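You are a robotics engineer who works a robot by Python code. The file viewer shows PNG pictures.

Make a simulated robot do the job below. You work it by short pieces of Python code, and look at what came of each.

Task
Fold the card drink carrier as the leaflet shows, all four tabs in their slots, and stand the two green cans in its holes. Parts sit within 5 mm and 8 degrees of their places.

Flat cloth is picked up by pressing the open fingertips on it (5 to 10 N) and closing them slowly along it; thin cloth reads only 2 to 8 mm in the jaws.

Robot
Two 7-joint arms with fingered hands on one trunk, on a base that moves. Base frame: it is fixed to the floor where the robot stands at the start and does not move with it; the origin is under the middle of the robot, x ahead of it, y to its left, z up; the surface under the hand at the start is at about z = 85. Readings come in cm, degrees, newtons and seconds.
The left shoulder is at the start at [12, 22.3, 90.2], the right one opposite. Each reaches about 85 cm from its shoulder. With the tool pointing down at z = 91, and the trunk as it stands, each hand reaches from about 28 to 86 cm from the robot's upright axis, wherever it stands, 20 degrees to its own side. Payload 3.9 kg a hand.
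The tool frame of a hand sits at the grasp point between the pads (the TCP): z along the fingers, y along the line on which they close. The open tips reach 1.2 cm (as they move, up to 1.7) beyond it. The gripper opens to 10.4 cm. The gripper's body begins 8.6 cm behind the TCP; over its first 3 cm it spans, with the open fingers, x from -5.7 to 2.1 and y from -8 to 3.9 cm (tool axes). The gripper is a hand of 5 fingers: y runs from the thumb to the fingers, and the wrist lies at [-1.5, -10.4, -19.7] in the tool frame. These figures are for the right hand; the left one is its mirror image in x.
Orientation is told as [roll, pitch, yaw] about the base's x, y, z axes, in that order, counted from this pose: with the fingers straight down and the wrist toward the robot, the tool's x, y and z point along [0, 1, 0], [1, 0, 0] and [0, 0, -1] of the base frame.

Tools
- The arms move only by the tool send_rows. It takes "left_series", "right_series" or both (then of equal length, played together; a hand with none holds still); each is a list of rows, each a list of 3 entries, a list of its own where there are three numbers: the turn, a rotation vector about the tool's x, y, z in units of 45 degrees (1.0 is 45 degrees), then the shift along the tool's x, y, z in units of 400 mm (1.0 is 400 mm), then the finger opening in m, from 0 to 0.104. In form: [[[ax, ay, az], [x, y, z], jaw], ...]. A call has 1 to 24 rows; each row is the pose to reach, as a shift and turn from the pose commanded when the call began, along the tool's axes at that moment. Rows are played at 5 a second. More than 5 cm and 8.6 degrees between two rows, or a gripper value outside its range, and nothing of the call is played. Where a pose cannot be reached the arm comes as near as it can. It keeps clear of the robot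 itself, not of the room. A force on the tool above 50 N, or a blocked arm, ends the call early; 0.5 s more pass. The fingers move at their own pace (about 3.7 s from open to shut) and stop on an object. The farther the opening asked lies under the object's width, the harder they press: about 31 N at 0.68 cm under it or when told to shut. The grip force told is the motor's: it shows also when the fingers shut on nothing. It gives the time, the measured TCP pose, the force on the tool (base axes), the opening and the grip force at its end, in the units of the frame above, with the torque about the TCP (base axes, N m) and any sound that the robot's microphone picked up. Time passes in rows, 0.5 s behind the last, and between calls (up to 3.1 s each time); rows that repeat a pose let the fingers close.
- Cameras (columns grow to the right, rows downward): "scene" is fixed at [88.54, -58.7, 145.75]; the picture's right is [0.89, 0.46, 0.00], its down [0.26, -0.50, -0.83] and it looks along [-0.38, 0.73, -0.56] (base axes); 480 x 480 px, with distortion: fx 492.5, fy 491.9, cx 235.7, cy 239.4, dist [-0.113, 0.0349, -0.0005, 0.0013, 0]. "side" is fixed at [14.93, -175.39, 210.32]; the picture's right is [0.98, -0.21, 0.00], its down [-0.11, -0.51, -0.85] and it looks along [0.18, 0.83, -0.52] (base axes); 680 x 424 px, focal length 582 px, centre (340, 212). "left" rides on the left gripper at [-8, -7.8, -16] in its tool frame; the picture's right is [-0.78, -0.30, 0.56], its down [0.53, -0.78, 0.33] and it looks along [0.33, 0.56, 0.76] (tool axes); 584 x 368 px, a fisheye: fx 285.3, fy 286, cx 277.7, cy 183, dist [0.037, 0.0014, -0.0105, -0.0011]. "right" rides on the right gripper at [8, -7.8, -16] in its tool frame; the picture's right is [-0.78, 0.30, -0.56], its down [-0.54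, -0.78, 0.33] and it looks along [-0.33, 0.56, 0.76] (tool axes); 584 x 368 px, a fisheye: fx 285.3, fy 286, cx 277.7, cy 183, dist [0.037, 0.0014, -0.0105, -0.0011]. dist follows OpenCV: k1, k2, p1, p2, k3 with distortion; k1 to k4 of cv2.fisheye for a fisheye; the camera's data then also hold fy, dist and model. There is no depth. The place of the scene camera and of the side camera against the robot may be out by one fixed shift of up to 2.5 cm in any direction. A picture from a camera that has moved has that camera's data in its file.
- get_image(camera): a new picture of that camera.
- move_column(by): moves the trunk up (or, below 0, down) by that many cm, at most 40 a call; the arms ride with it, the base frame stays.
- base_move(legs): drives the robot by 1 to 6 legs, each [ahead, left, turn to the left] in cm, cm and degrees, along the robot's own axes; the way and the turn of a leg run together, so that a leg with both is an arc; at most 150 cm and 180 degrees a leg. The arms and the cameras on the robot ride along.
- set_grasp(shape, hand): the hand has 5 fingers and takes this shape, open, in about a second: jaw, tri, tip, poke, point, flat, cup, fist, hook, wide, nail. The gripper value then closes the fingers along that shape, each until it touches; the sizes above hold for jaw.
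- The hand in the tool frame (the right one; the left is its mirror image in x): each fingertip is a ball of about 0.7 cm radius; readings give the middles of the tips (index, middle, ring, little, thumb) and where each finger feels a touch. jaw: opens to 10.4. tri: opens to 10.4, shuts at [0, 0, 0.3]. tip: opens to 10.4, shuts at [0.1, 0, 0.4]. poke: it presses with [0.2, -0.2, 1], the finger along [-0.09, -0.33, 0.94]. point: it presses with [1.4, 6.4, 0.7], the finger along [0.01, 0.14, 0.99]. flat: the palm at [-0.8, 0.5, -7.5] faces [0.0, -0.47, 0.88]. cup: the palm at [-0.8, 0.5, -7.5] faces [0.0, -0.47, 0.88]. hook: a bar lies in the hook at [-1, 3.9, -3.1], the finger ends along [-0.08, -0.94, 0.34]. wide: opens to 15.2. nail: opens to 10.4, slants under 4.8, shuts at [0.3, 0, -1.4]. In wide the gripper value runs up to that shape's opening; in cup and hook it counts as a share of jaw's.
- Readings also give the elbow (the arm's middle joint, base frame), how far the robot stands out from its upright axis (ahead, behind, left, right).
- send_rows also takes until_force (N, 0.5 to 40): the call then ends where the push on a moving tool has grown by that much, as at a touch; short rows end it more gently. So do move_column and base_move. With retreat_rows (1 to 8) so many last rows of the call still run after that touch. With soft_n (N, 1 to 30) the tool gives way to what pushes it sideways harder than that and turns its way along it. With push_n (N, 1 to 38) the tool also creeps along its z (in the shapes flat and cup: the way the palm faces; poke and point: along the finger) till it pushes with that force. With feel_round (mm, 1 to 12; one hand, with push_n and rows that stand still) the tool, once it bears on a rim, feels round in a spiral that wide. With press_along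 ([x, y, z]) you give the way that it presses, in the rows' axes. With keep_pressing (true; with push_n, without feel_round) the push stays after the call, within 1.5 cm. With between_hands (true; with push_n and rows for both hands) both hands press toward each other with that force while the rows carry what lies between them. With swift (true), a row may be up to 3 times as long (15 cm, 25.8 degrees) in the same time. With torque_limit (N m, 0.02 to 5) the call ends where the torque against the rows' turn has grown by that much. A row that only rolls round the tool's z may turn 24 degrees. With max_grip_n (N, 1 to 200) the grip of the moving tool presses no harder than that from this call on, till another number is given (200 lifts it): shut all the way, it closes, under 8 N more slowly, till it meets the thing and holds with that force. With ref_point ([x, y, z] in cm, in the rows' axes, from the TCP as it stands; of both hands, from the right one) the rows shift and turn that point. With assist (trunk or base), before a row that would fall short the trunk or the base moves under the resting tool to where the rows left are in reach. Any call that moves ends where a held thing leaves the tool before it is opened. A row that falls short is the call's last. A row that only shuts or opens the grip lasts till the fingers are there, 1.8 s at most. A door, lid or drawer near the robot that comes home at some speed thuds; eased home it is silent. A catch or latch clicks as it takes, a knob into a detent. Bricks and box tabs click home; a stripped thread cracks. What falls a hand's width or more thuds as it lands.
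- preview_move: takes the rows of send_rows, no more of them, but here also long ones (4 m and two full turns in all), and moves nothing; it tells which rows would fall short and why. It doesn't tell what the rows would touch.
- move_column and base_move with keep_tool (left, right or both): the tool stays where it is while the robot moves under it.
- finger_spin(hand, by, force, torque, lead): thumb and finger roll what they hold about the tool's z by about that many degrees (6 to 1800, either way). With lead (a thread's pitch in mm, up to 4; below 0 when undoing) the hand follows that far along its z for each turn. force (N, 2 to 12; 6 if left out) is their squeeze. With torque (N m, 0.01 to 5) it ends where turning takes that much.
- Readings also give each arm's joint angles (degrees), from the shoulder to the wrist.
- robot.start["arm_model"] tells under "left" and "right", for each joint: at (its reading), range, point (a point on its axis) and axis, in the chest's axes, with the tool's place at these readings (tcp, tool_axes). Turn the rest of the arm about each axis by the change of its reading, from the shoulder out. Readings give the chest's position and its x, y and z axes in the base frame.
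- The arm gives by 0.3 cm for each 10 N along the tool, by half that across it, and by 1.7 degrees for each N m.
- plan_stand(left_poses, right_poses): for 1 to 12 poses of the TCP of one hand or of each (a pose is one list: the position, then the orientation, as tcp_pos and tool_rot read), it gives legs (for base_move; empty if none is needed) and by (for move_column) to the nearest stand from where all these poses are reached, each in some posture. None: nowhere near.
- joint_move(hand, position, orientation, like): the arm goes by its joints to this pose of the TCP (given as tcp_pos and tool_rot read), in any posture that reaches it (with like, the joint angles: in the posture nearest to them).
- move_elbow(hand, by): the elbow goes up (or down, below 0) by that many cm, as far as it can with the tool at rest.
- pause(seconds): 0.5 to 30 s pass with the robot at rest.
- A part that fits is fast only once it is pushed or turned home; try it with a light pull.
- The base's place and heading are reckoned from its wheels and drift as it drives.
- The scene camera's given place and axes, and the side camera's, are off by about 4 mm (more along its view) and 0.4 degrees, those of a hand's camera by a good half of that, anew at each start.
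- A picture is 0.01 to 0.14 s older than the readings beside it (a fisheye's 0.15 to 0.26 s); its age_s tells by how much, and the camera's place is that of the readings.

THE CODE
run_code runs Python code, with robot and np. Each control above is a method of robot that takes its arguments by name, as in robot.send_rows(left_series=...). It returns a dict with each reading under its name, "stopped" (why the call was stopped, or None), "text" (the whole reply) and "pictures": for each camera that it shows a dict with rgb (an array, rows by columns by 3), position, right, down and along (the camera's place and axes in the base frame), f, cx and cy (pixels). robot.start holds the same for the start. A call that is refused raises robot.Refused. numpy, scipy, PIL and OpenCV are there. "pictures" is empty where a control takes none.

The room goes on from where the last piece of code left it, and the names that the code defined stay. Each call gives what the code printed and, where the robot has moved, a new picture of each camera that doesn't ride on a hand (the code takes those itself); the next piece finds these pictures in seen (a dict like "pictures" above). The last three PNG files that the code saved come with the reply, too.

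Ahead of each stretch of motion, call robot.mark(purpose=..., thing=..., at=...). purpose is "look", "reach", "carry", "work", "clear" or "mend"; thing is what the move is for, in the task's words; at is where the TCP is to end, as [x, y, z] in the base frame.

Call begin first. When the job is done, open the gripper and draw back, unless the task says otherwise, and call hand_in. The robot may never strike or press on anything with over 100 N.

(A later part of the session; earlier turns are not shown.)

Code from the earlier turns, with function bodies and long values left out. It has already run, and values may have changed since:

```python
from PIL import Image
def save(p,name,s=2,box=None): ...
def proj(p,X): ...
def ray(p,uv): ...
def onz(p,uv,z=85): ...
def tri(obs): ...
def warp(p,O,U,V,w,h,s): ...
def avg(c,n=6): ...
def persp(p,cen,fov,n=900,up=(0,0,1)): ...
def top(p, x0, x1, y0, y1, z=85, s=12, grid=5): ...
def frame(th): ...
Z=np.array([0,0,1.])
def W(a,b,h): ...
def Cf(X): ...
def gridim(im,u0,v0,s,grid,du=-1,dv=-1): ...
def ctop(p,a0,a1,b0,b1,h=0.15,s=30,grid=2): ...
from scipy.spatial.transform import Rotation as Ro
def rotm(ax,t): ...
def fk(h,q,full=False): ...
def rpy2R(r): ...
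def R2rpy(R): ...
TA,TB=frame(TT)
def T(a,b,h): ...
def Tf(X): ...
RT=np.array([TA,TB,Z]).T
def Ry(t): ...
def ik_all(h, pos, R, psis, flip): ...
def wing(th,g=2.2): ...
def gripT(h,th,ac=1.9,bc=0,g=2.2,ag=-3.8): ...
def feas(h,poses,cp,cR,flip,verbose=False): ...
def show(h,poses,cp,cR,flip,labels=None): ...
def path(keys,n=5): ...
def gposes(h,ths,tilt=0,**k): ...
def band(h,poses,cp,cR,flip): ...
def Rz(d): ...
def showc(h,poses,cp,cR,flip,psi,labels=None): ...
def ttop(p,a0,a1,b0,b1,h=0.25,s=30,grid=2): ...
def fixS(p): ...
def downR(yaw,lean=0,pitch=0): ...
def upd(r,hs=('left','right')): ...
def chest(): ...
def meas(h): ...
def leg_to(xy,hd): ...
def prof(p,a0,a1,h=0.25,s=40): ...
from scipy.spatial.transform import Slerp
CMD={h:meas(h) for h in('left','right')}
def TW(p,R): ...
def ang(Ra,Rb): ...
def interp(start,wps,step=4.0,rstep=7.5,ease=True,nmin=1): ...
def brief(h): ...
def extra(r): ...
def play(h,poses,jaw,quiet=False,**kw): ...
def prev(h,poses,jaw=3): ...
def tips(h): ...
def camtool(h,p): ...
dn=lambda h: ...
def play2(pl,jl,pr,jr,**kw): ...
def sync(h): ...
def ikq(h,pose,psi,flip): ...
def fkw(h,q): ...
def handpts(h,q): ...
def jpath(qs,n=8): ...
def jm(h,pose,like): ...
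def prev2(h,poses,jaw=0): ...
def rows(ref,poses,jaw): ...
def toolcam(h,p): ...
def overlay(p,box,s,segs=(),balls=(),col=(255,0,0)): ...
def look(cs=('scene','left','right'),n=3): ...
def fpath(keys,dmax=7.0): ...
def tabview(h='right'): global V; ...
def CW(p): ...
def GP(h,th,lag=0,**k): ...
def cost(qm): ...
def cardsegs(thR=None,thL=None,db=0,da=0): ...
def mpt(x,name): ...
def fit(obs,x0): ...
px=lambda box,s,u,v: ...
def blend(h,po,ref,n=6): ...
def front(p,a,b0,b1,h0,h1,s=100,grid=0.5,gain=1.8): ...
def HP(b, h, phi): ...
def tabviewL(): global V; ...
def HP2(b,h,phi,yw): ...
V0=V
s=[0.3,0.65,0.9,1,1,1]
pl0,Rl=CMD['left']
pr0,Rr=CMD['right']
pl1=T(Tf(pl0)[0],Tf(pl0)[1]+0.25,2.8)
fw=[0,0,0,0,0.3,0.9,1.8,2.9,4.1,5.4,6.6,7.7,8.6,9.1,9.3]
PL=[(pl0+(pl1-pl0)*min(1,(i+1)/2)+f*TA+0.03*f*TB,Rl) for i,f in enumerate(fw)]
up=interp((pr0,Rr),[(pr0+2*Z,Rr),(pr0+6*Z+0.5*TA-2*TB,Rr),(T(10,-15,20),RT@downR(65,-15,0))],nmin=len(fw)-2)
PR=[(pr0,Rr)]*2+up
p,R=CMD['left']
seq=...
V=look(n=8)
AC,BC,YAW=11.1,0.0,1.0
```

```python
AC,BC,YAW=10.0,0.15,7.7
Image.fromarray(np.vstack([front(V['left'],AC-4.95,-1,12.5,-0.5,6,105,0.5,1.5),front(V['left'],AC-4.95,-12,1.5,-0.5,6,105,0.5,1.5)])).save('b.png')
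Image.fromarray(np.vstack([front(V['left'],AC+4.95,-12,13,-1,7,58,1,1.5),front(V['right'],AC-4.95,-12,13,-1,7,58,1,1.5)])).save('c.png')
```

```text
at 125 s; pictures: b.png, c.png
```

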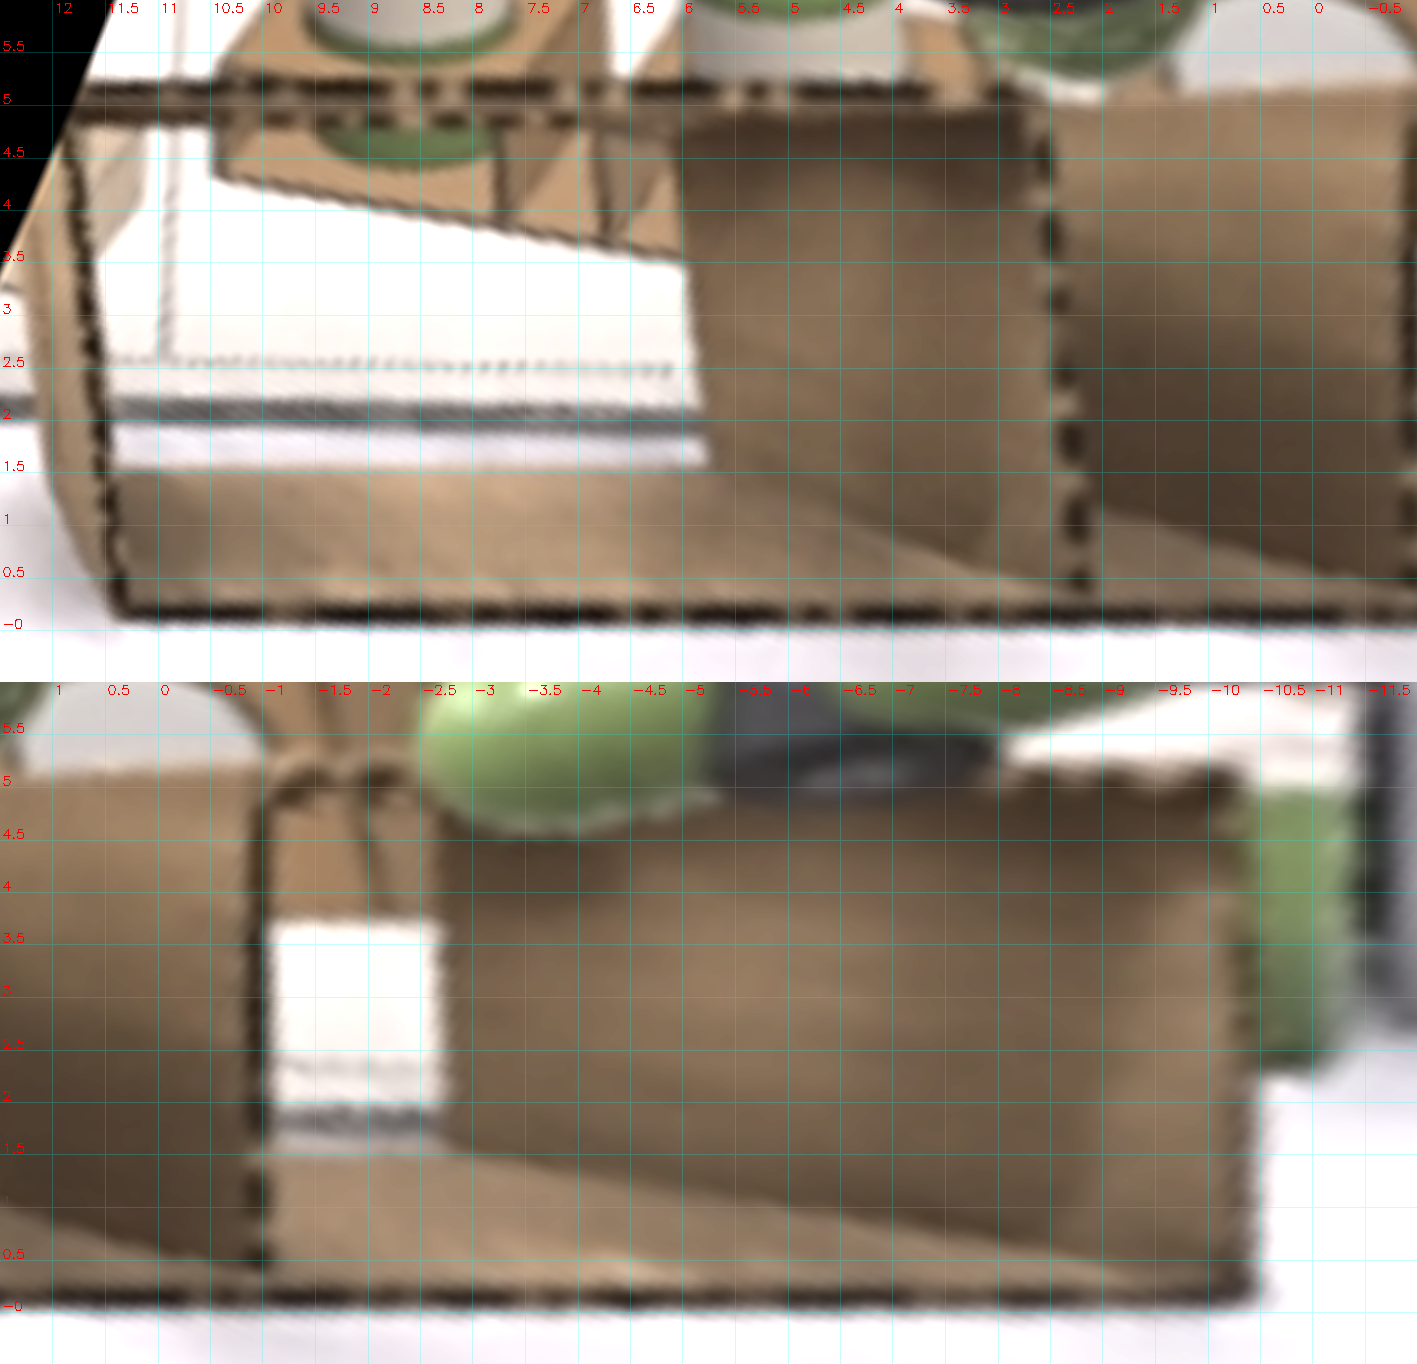

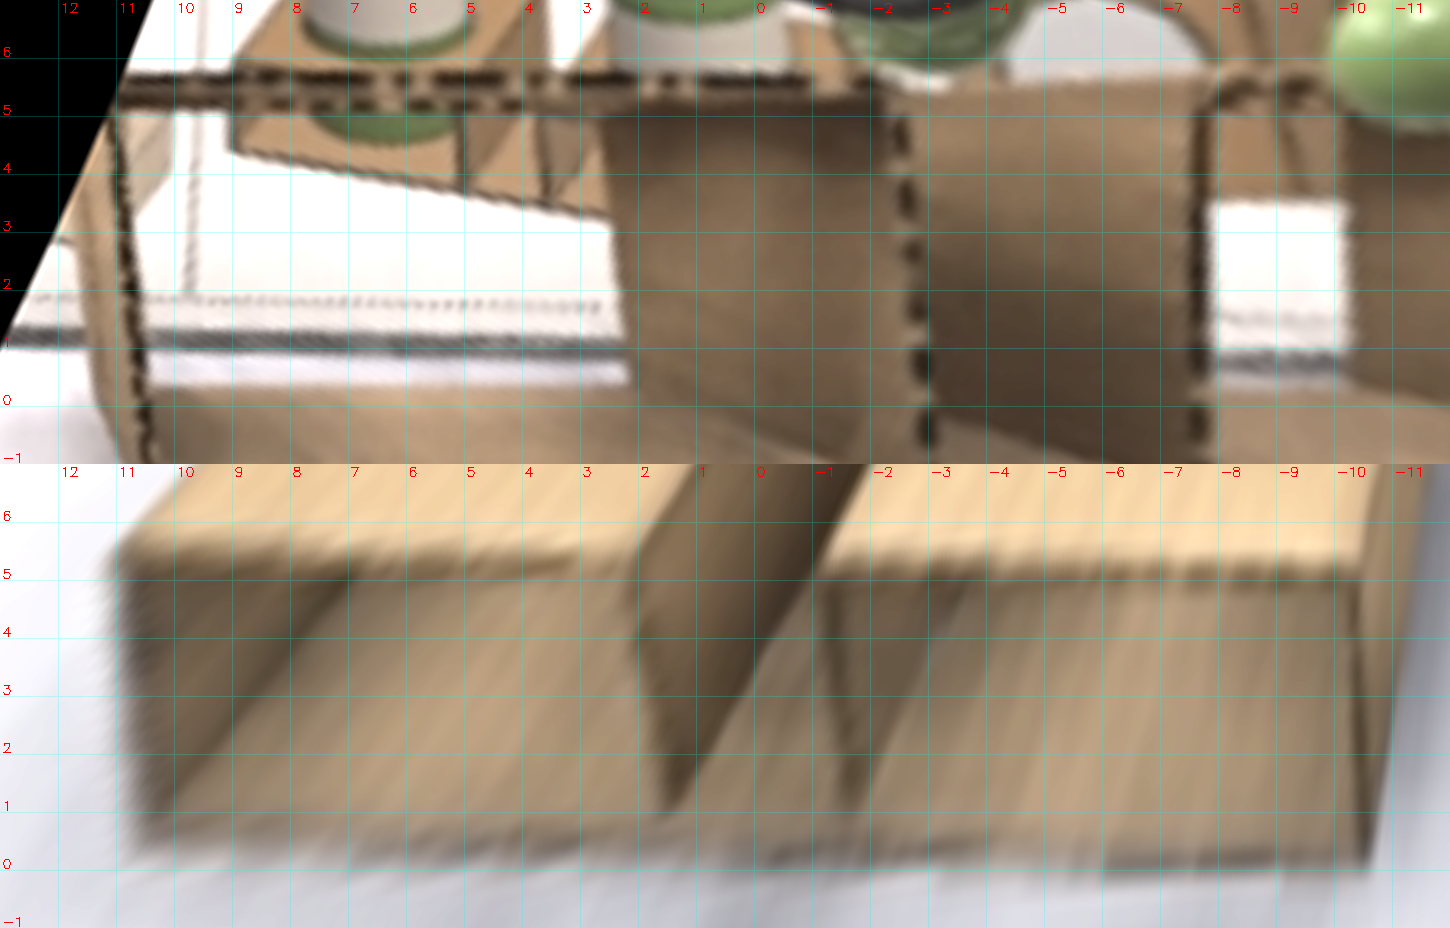

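```python
CB=Rz(7.7)@TB; CA=Rz(7.7)@TA
RLs=RT@downR(19,-8,0); RRs=RT@downR(-3,8,0)
pLs=T(8.5,11.45,4.85)+2.1*CB-0.3*CA; pRs=T(11.42,-10.7,1.75)-1.9*CB-0.3*CA
pl=interp(CMD['left'],[(T(0,8,10),Slerp([0,1],Ro.from_matrix([CMD['left'][1],RLs]))(0.45).as_matrix()),(pLs+3*Z+2*CB-2*CA,RLs),(pLs,RLs)])
pr=interp(CMD['right'],[(pRs+6*Z-2.5*CB,RRs),(pRs+0.8*Z-0.4*CB,RRs),(pRs,RRs)],nmin=len(pl)); n=len(pl); print(n,len(pr))
for i in range(0,n,2):
    cl=Tf(pl[i][0]+pl[i][1]@[-8,-7.8,-16]); cr=Tf(pr[i][0]+pr[i][1]@[8,-7.8,-16]); print(Tf(pl[i][0]),Tf(pr[i][0]),cl,cr,'%.1f'%np.linalg.norm(cl-cr))
print(prev2('left',pl),prev2('right',pr))
```

```text
21 21
[-0.34  1.75  6.23] [ 10.24 -15.23  19.29] [-18.22   9.43   4.74] [ -3.75 -16.87  32.8 ] 41.1
[-0.32  2.93  7.32] [ 10.58 -15.23  19.11] [-19.08   8.24   6.5 ] [ -3.27 -15.92  32.84] 39.1
[-0.26  4.41  8.52] [ 10.93 -15.23  18.6 ] [-19.64   6.7    8.94] [ -2.61 -14.74  32.64] 36.2
[-0.17  6.06  9.52] [ 11.24 -15.22  17.66] [-19.51   5.04  11.85] [ -1.76 -13.46  32.1 ] 32.7
[-0.02  7.8   9.99] [ 11.47 -15.21  16.24] [-18.45   3.6   14.85] [ -0.73 -12.18  31.17] 28.8
[0.36 9.76 9.94] [ 11.61 -15.19  14.38] [-16.22   2.98  17.7 ] [  0.45 -11.03  29.84] 24.9
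[ 1.24 11.92  9.69] [ 11.68 -15.17  12.21] [-12.74   3.5   20.39] [  1.74 -10.1   28.22] 21.3
[ 2.54 13.74  9.24] [ 11.71 -15.14   9.91] [-8.48  4.71 22.58] [ 3.04 -9.42 26.43] 18.6
[ 4.07 14.85  8.6 ] [ 11.71 -15.1    7.66] [-4.04  6.09 24.04] [ 4.22 -9.   24.62] 17.2
[ 5.6  15.2   7.88] [ 11.54 -13.86   4.34] [-0.02  7.24 24.79] [ 4.05 -7.76 21.3 ] 15.9
[ 7.92 13.49  4.85] [ 11.38 -12.62   1.75] [ 2.4   5.57 21.81] [ 3.89 -6.53 18.71] 12.6
every row is in reach every row is in reach
at 125 s; pictures: scene, side
```

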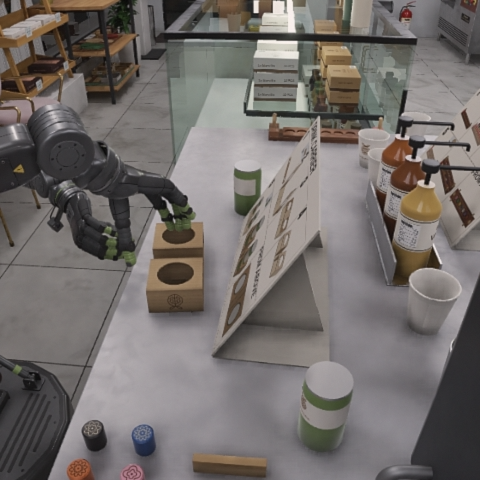

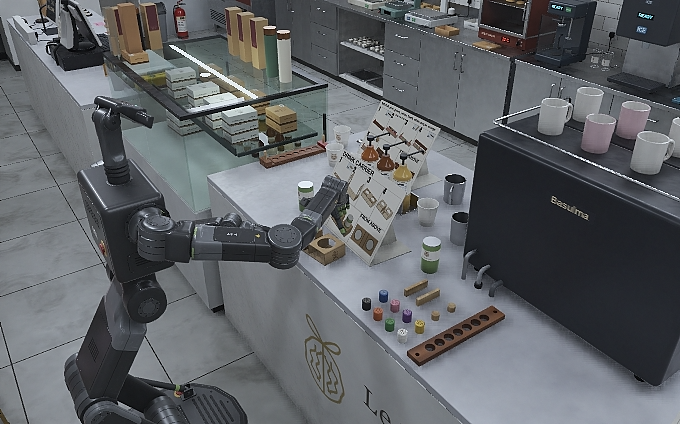

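```python
import inspect
V=look(n=3)
save(V['scene'],'s.png',2)
save(V['left'],'l.png',2)
save(V['right'],'r.png',2)
print(len(pl),len(pr))
print(Tf(pl[-1][0]),Tf(pr[-1][0]))
```

```text
21 21
[ 7.92 13.49  4.85] [ 11.38 -12.62   1.75]
at 125 s; pictures: s.png, l.png, r.png
```

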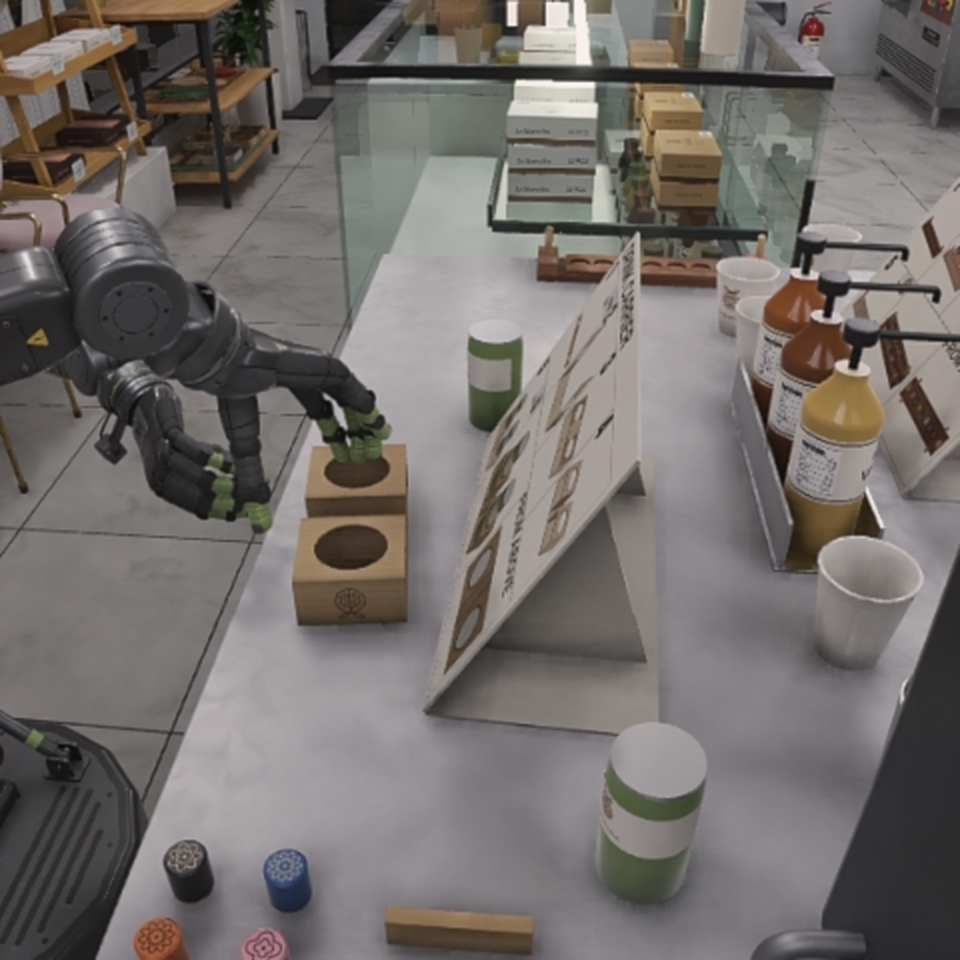

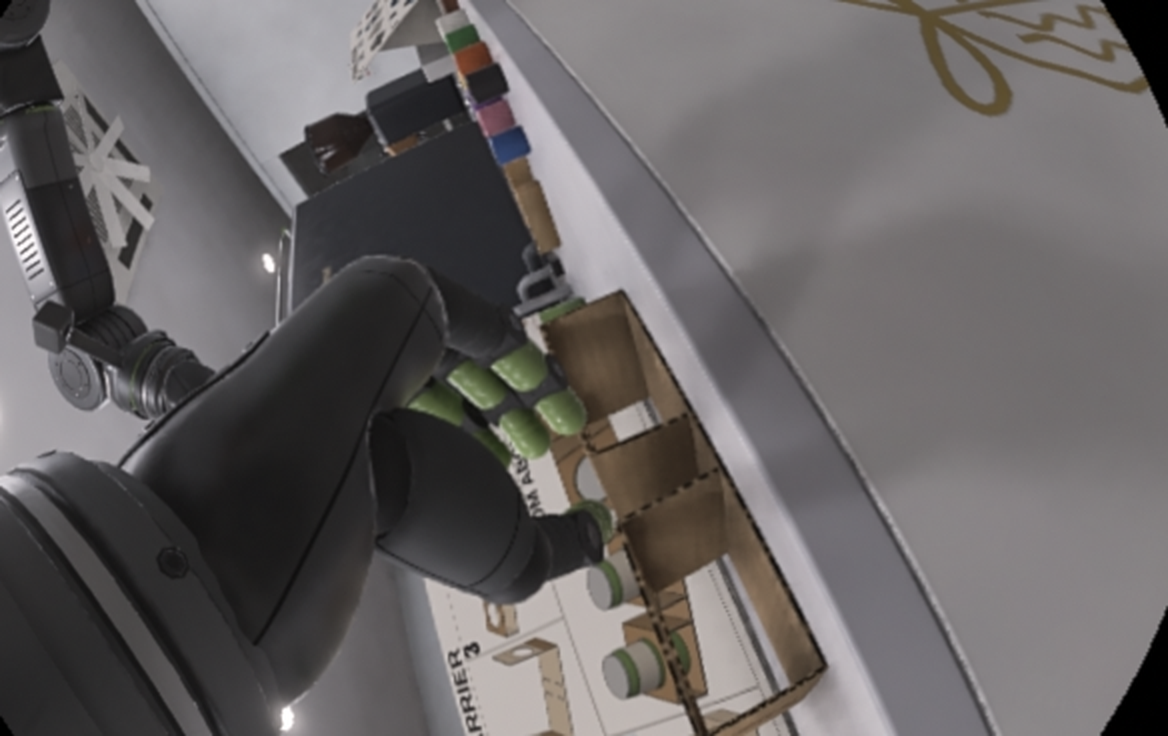

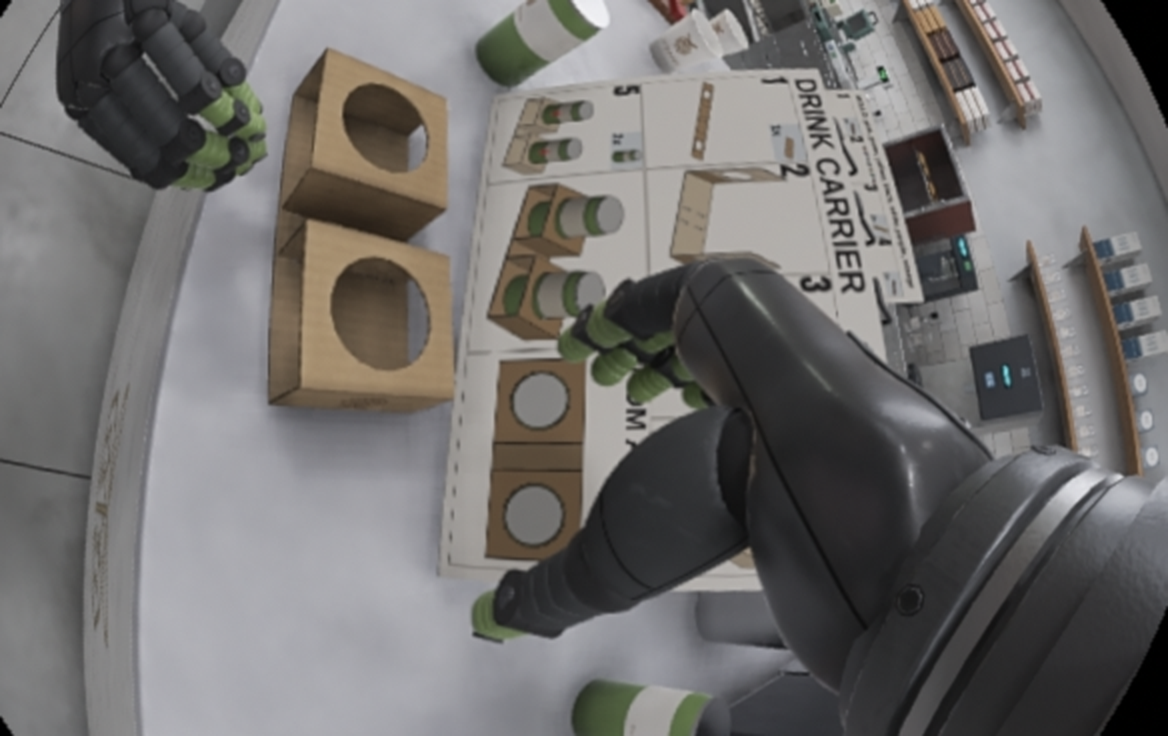

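```python
for i,(a,b) in enumerate(zip(pl,pr)):
    print(i,Tf(a[0]),(a[1][:,2]@RT).round(2),(a[1][:,1]@RT).round(2),'|',Tf(b[0]),(b[1][:,2]@RT).round(2),(b[1][:,1]@RT).round(2))
sh=np.array([[0.6, 0.7, 0.4], [-1.1, 0.7, 0.4], [-2.7, 0.8, 0], [-4.2, 1, -1.2], [0, -0.8, 0.3]])
print(Tf(pr[-1][0]+sh@pr[-1][1].T))
print(Tf(pl[-1][0]+(sh*[-1,1,1])@pl[-1][1].T))
print(CB@RT,CA@RT)
from PIL import Image
Image.fromarray(front(V['left'],-5,-13,13,-1,7,s=50,grid=1)).save('f.png')
```

```text
0 [-0.34  1.75  6.23] [ 0.92 -0.01 -0.38] [ 0.   -1.    0.03] | [ 10.24 -15.23  19.29] [ 0.22 -0.11 -0.97] [0.46 0.89 0.01]
1 [-0.33  2.3   6.75] [ 0.91  0.03 -0.41] [ 0.06 -1.    0.07] | [ 10.41 -15.23  19.23] [ 0.21 -0.1  -0.97] [0.5  0.87 0.02]
2 [-0.32  2.93  7.32] [ 0.89  0.07 -0.45] [ 0.13 -0.98  0.12] | [ 10.58 -15.23  19.11] [ 0.19 -0.1  -0.98] [0.55 0.84 0.02]
3 [-0.3   3.64  7.93] [ 0.86  0.1  -0.49] [ 0.21 -0.96  0.17] | [ 10.76 -15.23  18.91] [ 0.18 -0.09 -0.98] [0.59 0.8  0.03]
4 [-0.26  4.41  8.52] [ 0.83  0.14 -0.54] [ 0.3  -0.93  0.21] | [ 10.93 -15.23  18.6 ] [ 0.16 -0.08 -0.98] [0.65 0.76 0.04]
5 [-0.22  5.22  9.06] [ 0.79  0.17 -0.59] [ 0.39 -0.88  0.26] | [ 11.09 -15.23  18.19] [ 0.14 -0.07 -0.99] [0.7  0.71 0.05]
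6 [-0.17  6.06  9.52] [ 0.74  0.2  -0.64] [ 0.48 -0.82  0.3 ] | [ 11.24 -15.22  17.66] [ 0.12 -0.06 -0.99] [0.75 0.66 0.05]
7 [-0.1   6.93  9.85] [ 0.68  0.22 -0.7 ] [ 0.58 -0.75  0.33] | [ 11.36 -15.22  17.01] [ 0.1  -0.04 -0.99] [0.8  0.6  0.06]
8 [-0.02  7.8   9.99] [ 0.62  0.23 -0.75] [ 0.67 -0.66  0.35] | [ 11.47 -15.21  16.24] [ 0.09 -0.02 -1.  ] [0.85 0.53 0.06]
9 [0.11 8.72 9.99] [ 0.55  0.23 -0.8 ] [ 0.75 -0.56  0.35] | [ 11.55 -15.2   15.36] [ 0.07 -0.01 -1.  ] [0.89 0.46 0.06]
10 [0.36 9.76 9.94] [ 0.48  0.21 -0.85] [ 0.82 -0.46  0.35] | [ 11.61 -15.19  14.38] [ 0.06  0.01 -1.  ] [0.92 0.38 0.06]
11 [ 0.74 10.85  9.84] [ 0.41  0.19 -0.89] [ 0.88 -0.34  0.33] | [ 11.65 -15.18  13.33] [ 0.04  0.04 -1.  ] [0.95 0.31 0.05]
12 [ 1.24 11.92  9.69] [ 0.34  0.16 -0.93] [ 0.93 -0.23  0.3 ] | [ 11.68 -15.17  12.21] [ 0.03  0.06 -1.  ] [0.97 0.23 0.04]
13 [ 1.85 12.9   9.49] [ 0.27  0.12 -0.95] [ 0.96 -0.12  0.26] | [ 11.7  -15.15  11.06] [ 0.02  0.08 -1.  ] [0.99 0.15 0.03]
14 [ 2.54 13.74  9.24] [ 0.22  0.07 -0.97] [ 0.98 -0.01  0.22] | [ 11.71 -15.14   9.91] [ 0.02  0.1  -0.99] [1.   0.08 0.02]
15 [ 3.29 14.4   8.94] [ 0.16  0.02 -0.99] [0.98 0.09 0.16] | [ 11.71 -15.12   8.76] [ 0.01  0.12 -0.99] [1.   0.01 0.01]
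16 [ 4.07 14.85  8.6 ] [ 0.12 -0.03 -0.99] [0.98 0.18 0.11] | [ 11.71 -15.1    7.66] [ 0.01  0.14 -0.99] [ 1.   -0.05  0.  ]
17 [ 4.85 15.12  8.24] [ 0.08 -0.08 -0.99] [0.97 0.26 0.06] | [ 11.65 -14.64   6.12] [ 0.01  0.14 -0.99] [ 1.   -0.05  0.  ]
18 [ 5.6  15.2   7.88] [ 0.05 -0.13 -0.99] [0.95 0.32 0.  ] | [ 11.54 -13.86   4.34] [ 0.01  0.14 -0.99] [ 1.   -0.05  0.  ]
19 [ 6.7  14.54  6.6 ] [ 0.05 -0.13 -0.99] [0.95 0.33 0.  ] | [ 11.45 -13.15   2.84] [ 0.01  0.14 -0.99] [ 1.   -0.05  0.  ]
20 [ 7.92 13.49  4.85] [ 0.05 -0.13 -0.99] [0.95 0.33 0.  ] | [ 11.38 -12.62   1.75] [ 0.01  0.14 -0.99] [ 1.   -0.05  0.  ]
[[ 12.11 -12.01   1.44]
 [ 12.02 -13.69   1.2 ]
 [ 12.04 -15.33   1.37]
 [ 12.15 -17.     2.35]
 [ 10.58 -12.54   1.45]]
[[ 8.79 13.1   4.54]
 [ 8.25 14.7   4.3 ]
 [ 7.81 16.28  4.47]
 [ 7.46 17.91  5.45]
 [ 7.18 13.19  4.55]]
[-0.13  0.99  0.  ] [0.99 0.13 0.  ]
at 125 s; pictures: f.png
```

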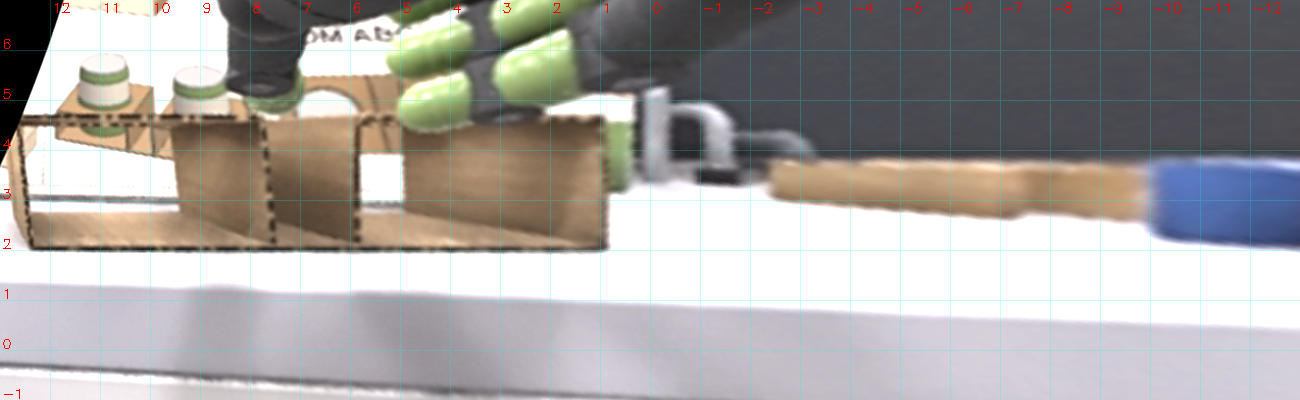

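```python
robot.mark(purpose='mend',thing='left box of the drink carrier (press it square)',at=pl[-1][0].tolist())
r=play2(pl,0,pr,0)
V=look(n=3)
save(V['scene'],'s.png',3,(80,160,280,380))
save(V['left'],'l.png',2)
save(V['right'],'r.png',2)
print(tips('left'));print(tips('right'))
```

```text
> left joints allow a turn about the tool's z of: [100.0, -80.0]
  > right joints allow a turn about the tool's z of: [60.0, -30.0]
left T [ 7.72 13.59  4.94] err [-0.2   0.1   0.09] 0.3deg F [0.13 0.05 0.2 ] M [ 0.01 -0.02  0.  ] open 0.0 2.6 q [ 41  12 -33  78   7 -76  51]
right T [ 11.47 -12.37   1.83] err [0.09 0.25 0.08] 0.2deg F [-0.38  0.38 -0.7 ] M [ 0.   -0.02 -0.04] open 0.01 3.0 q [ 65  21 -79  59  45 -48  54]
[[ 8.59 13.21  4.66]
 [ 7.59 14.62  4.38]
 [ 7.23 16.25  4.47]
 [ 6.94 17.86  5.52]
 [ 7.43 13.46  4.74]]
[[ 11.89 -11.63   1.61]
 [ 11.65 -13.41   1.38]
 [ 11.77 -15.03   1.4 ]
 [ 11.88 -16.88   2.44]
 [ 10.89 -12.3    1.66]]
at 130 s; pictures: scene, side, s.png, l.png, r.png
```

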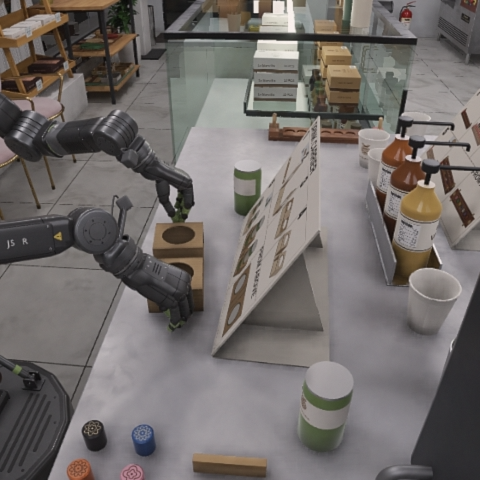

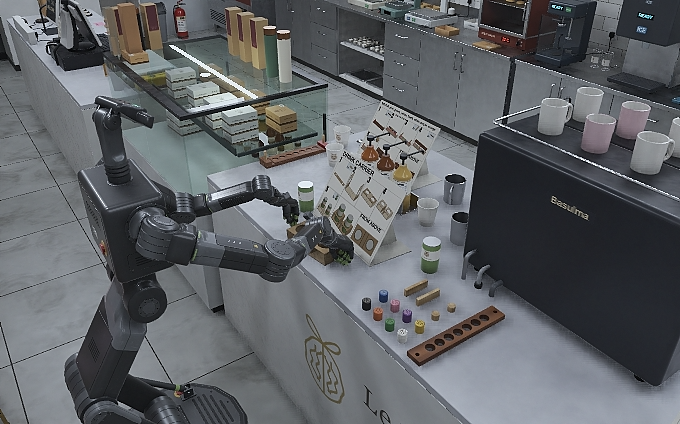

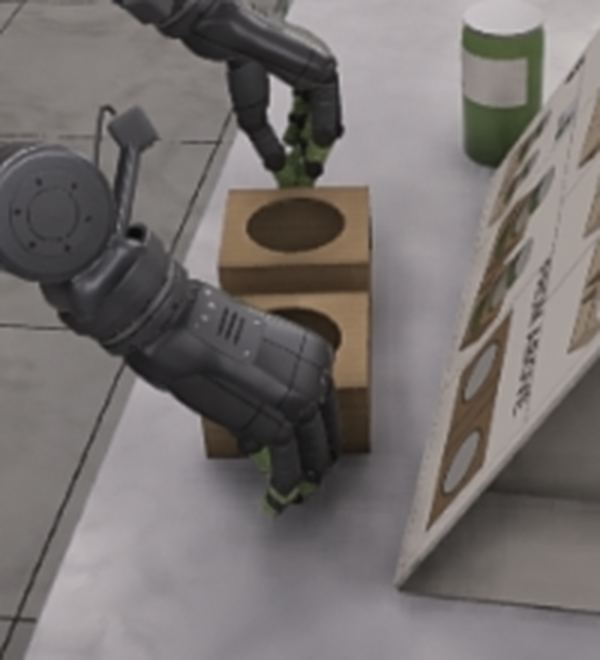

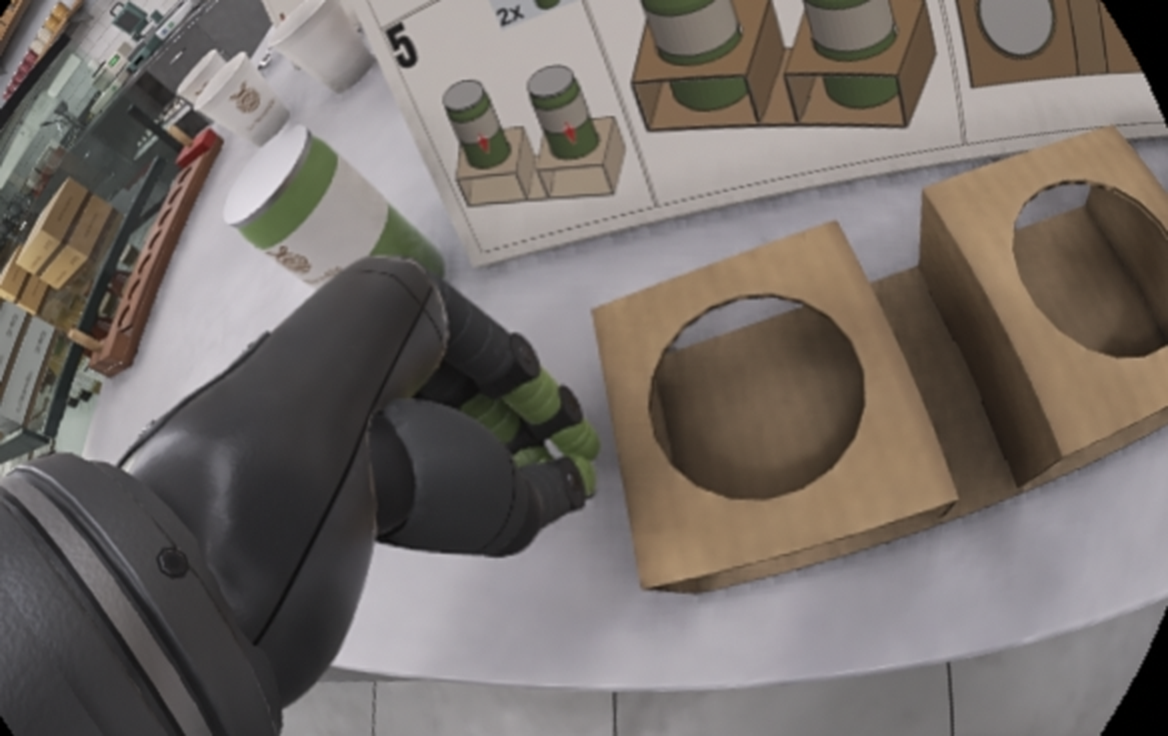

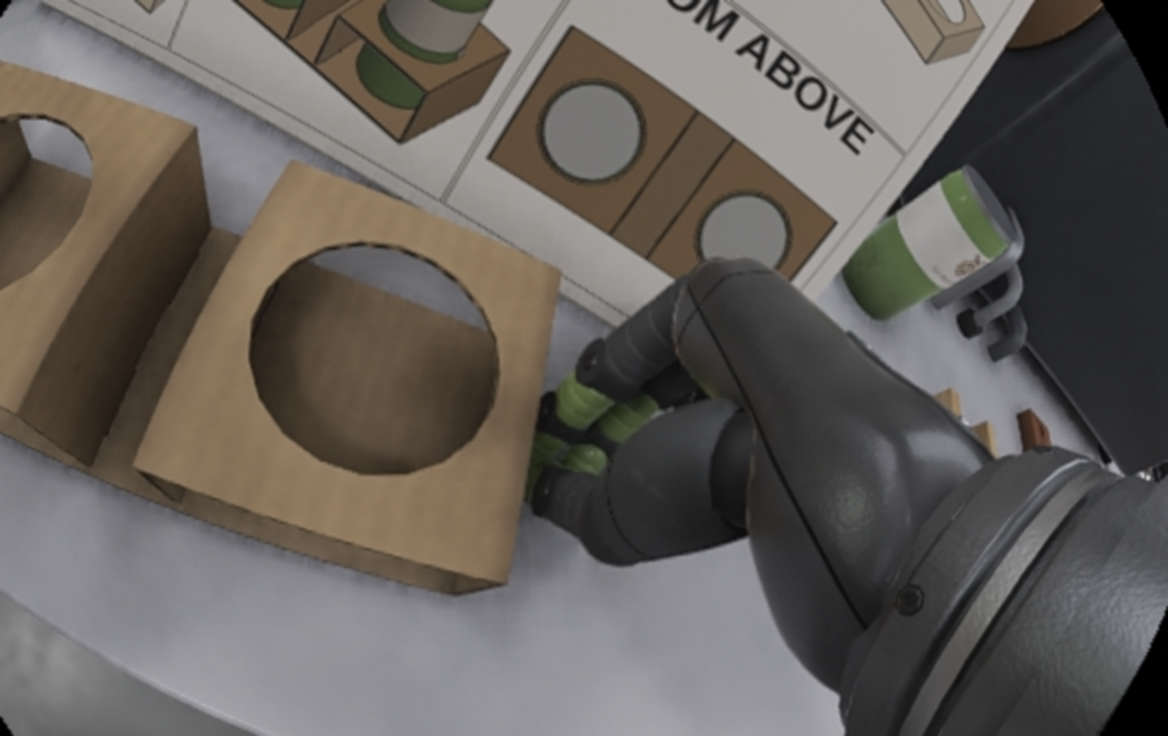

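```python
V0=V
def ctop(p,h,s=50,a0=3,a1=17,b0=-13,b1=13,gain=1.4,grid=1):
    im=warp(p,CW([a1,b1,h]),-Rz(YAW)@TB,-Rz(YAW)@TA,b1-b0,a1-a0,s).astype(float)
    im=np.clip(im*gain,0,255).astype(np.uint8).copy()
    return gridim(im,b1,a1,s,grid) if grid else im
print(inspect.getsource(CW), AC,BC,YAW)
Image.fromarray(ctop(V['left'],5.3)).save('a.png')
Image.fromarray(ctop(V['right'],5.3)).save('b.png')
Image.fromarray(ctop(V['left'],0.3)).save('c.png')
```

```text
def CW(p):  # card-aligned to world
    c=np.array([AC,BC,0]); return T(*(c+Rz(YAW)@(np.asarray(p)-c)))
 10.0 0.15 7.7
at 130 s; pictures: a.png, b.png, c.png
```

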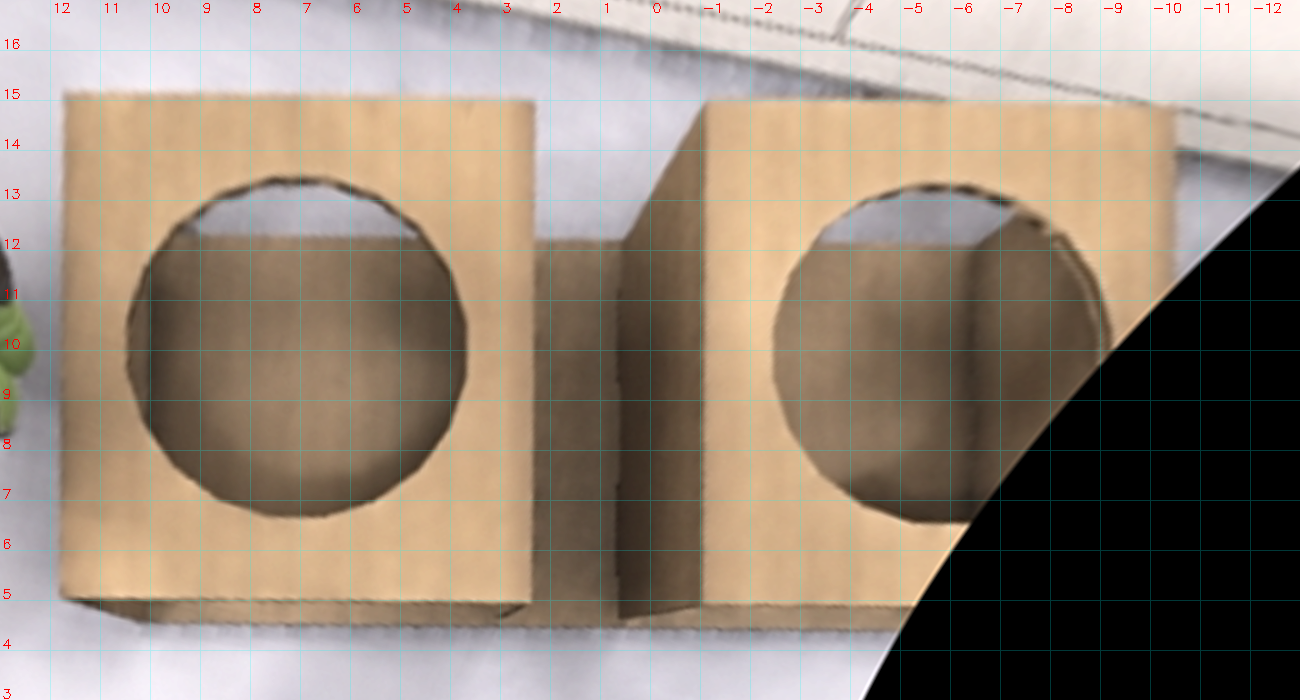

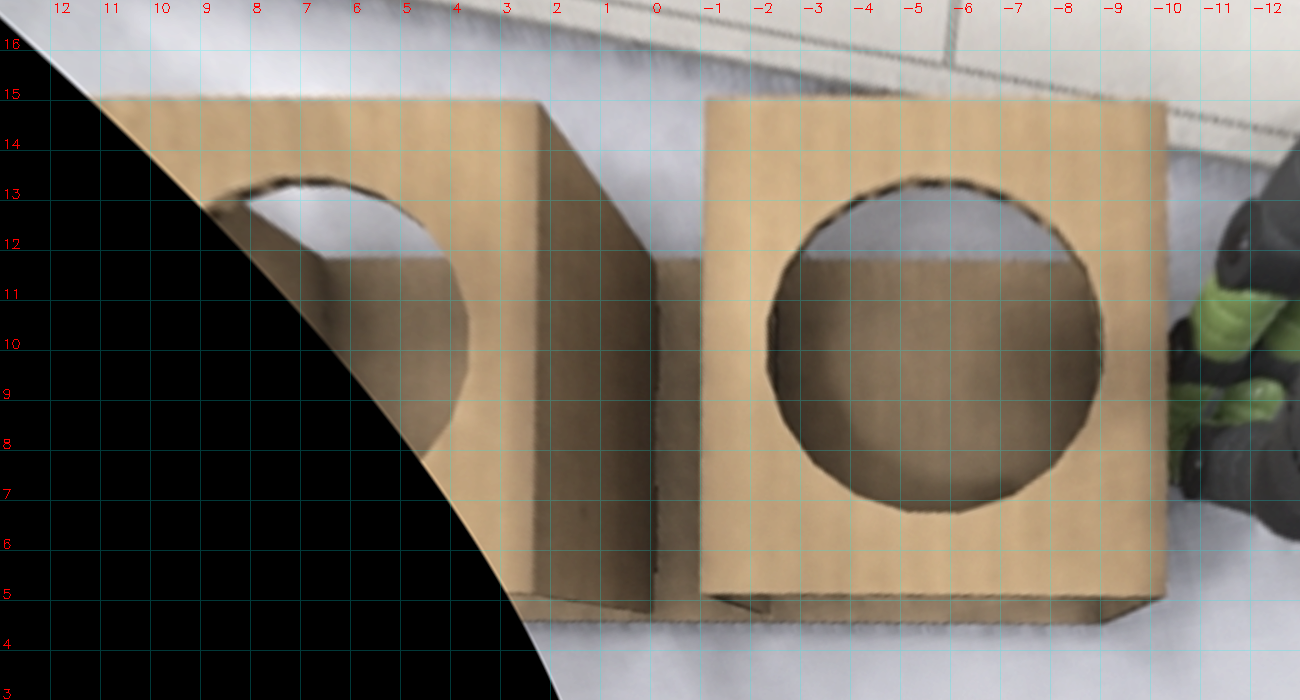

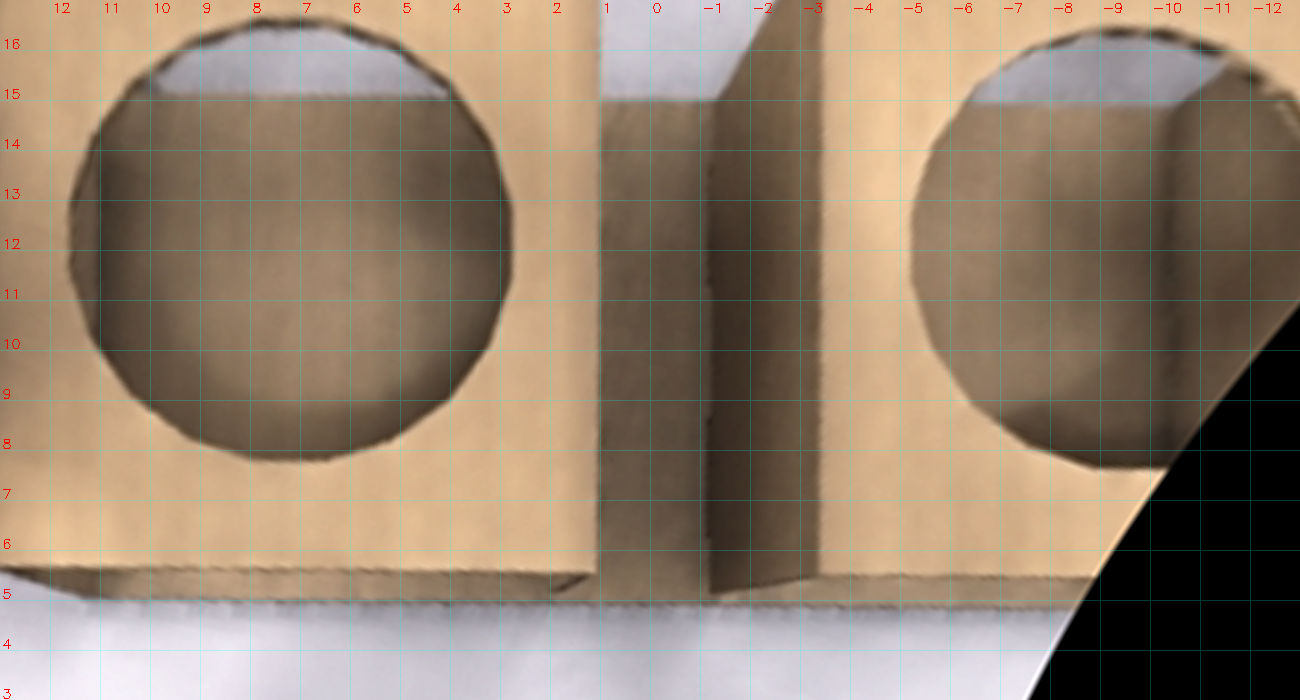

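```python
def shift(h,d,n): 
    p,R=CMD[h]; return [(p+d*(i+1)/n,R) for i in range(n)]
n=7
L=shift('left',-1.7*CB,n); Rr=shift('right',0.6*CB-0.15*Z,n)
r=play2(L,0,Rr,0,until_force=9)
V=look(n=3)
Image.fromarray(ctop(V['left'],5.3)).save('a.png')
Image.fromarray(ctop(V['right'],5.3)).save('b.png')
Image.fromarray(ctop(V['left'],0.3)).save('c.png')
```

```text
> left_touch: [[-0.92, 0.57, 0.33], -, -, -, -]
  > right_touch: [[0.84, 0.19, 0.53], -, -, -, -]
  > left joints allow a turn about the tool's z of: [100.0, -70.0]
  > right joints allow a turn about the tool's z of: [60.0, -30.0]
left T [ 8.25 12.04  4.97] err [0.1  0.24 0.12] 0.4deg F [-0.43  4.41  0.2 ] M [-0.04 -0.03  0.05] open 0.0 3.5 q [ 42  10 -34  75   6 -76  52]
right T [ 11.32 -12.15   1.68] err [ 0.02 -0.12  0.08] 0.4deg F [ 0.51 -2.92  1.1 ] M [-0.04 -0.   -0.05] open 0.01 2.9 q [ 65  20 -79  58  44 -48  54]
at 132 s; pictures: scene, side, a.png, b.png, c.png
```

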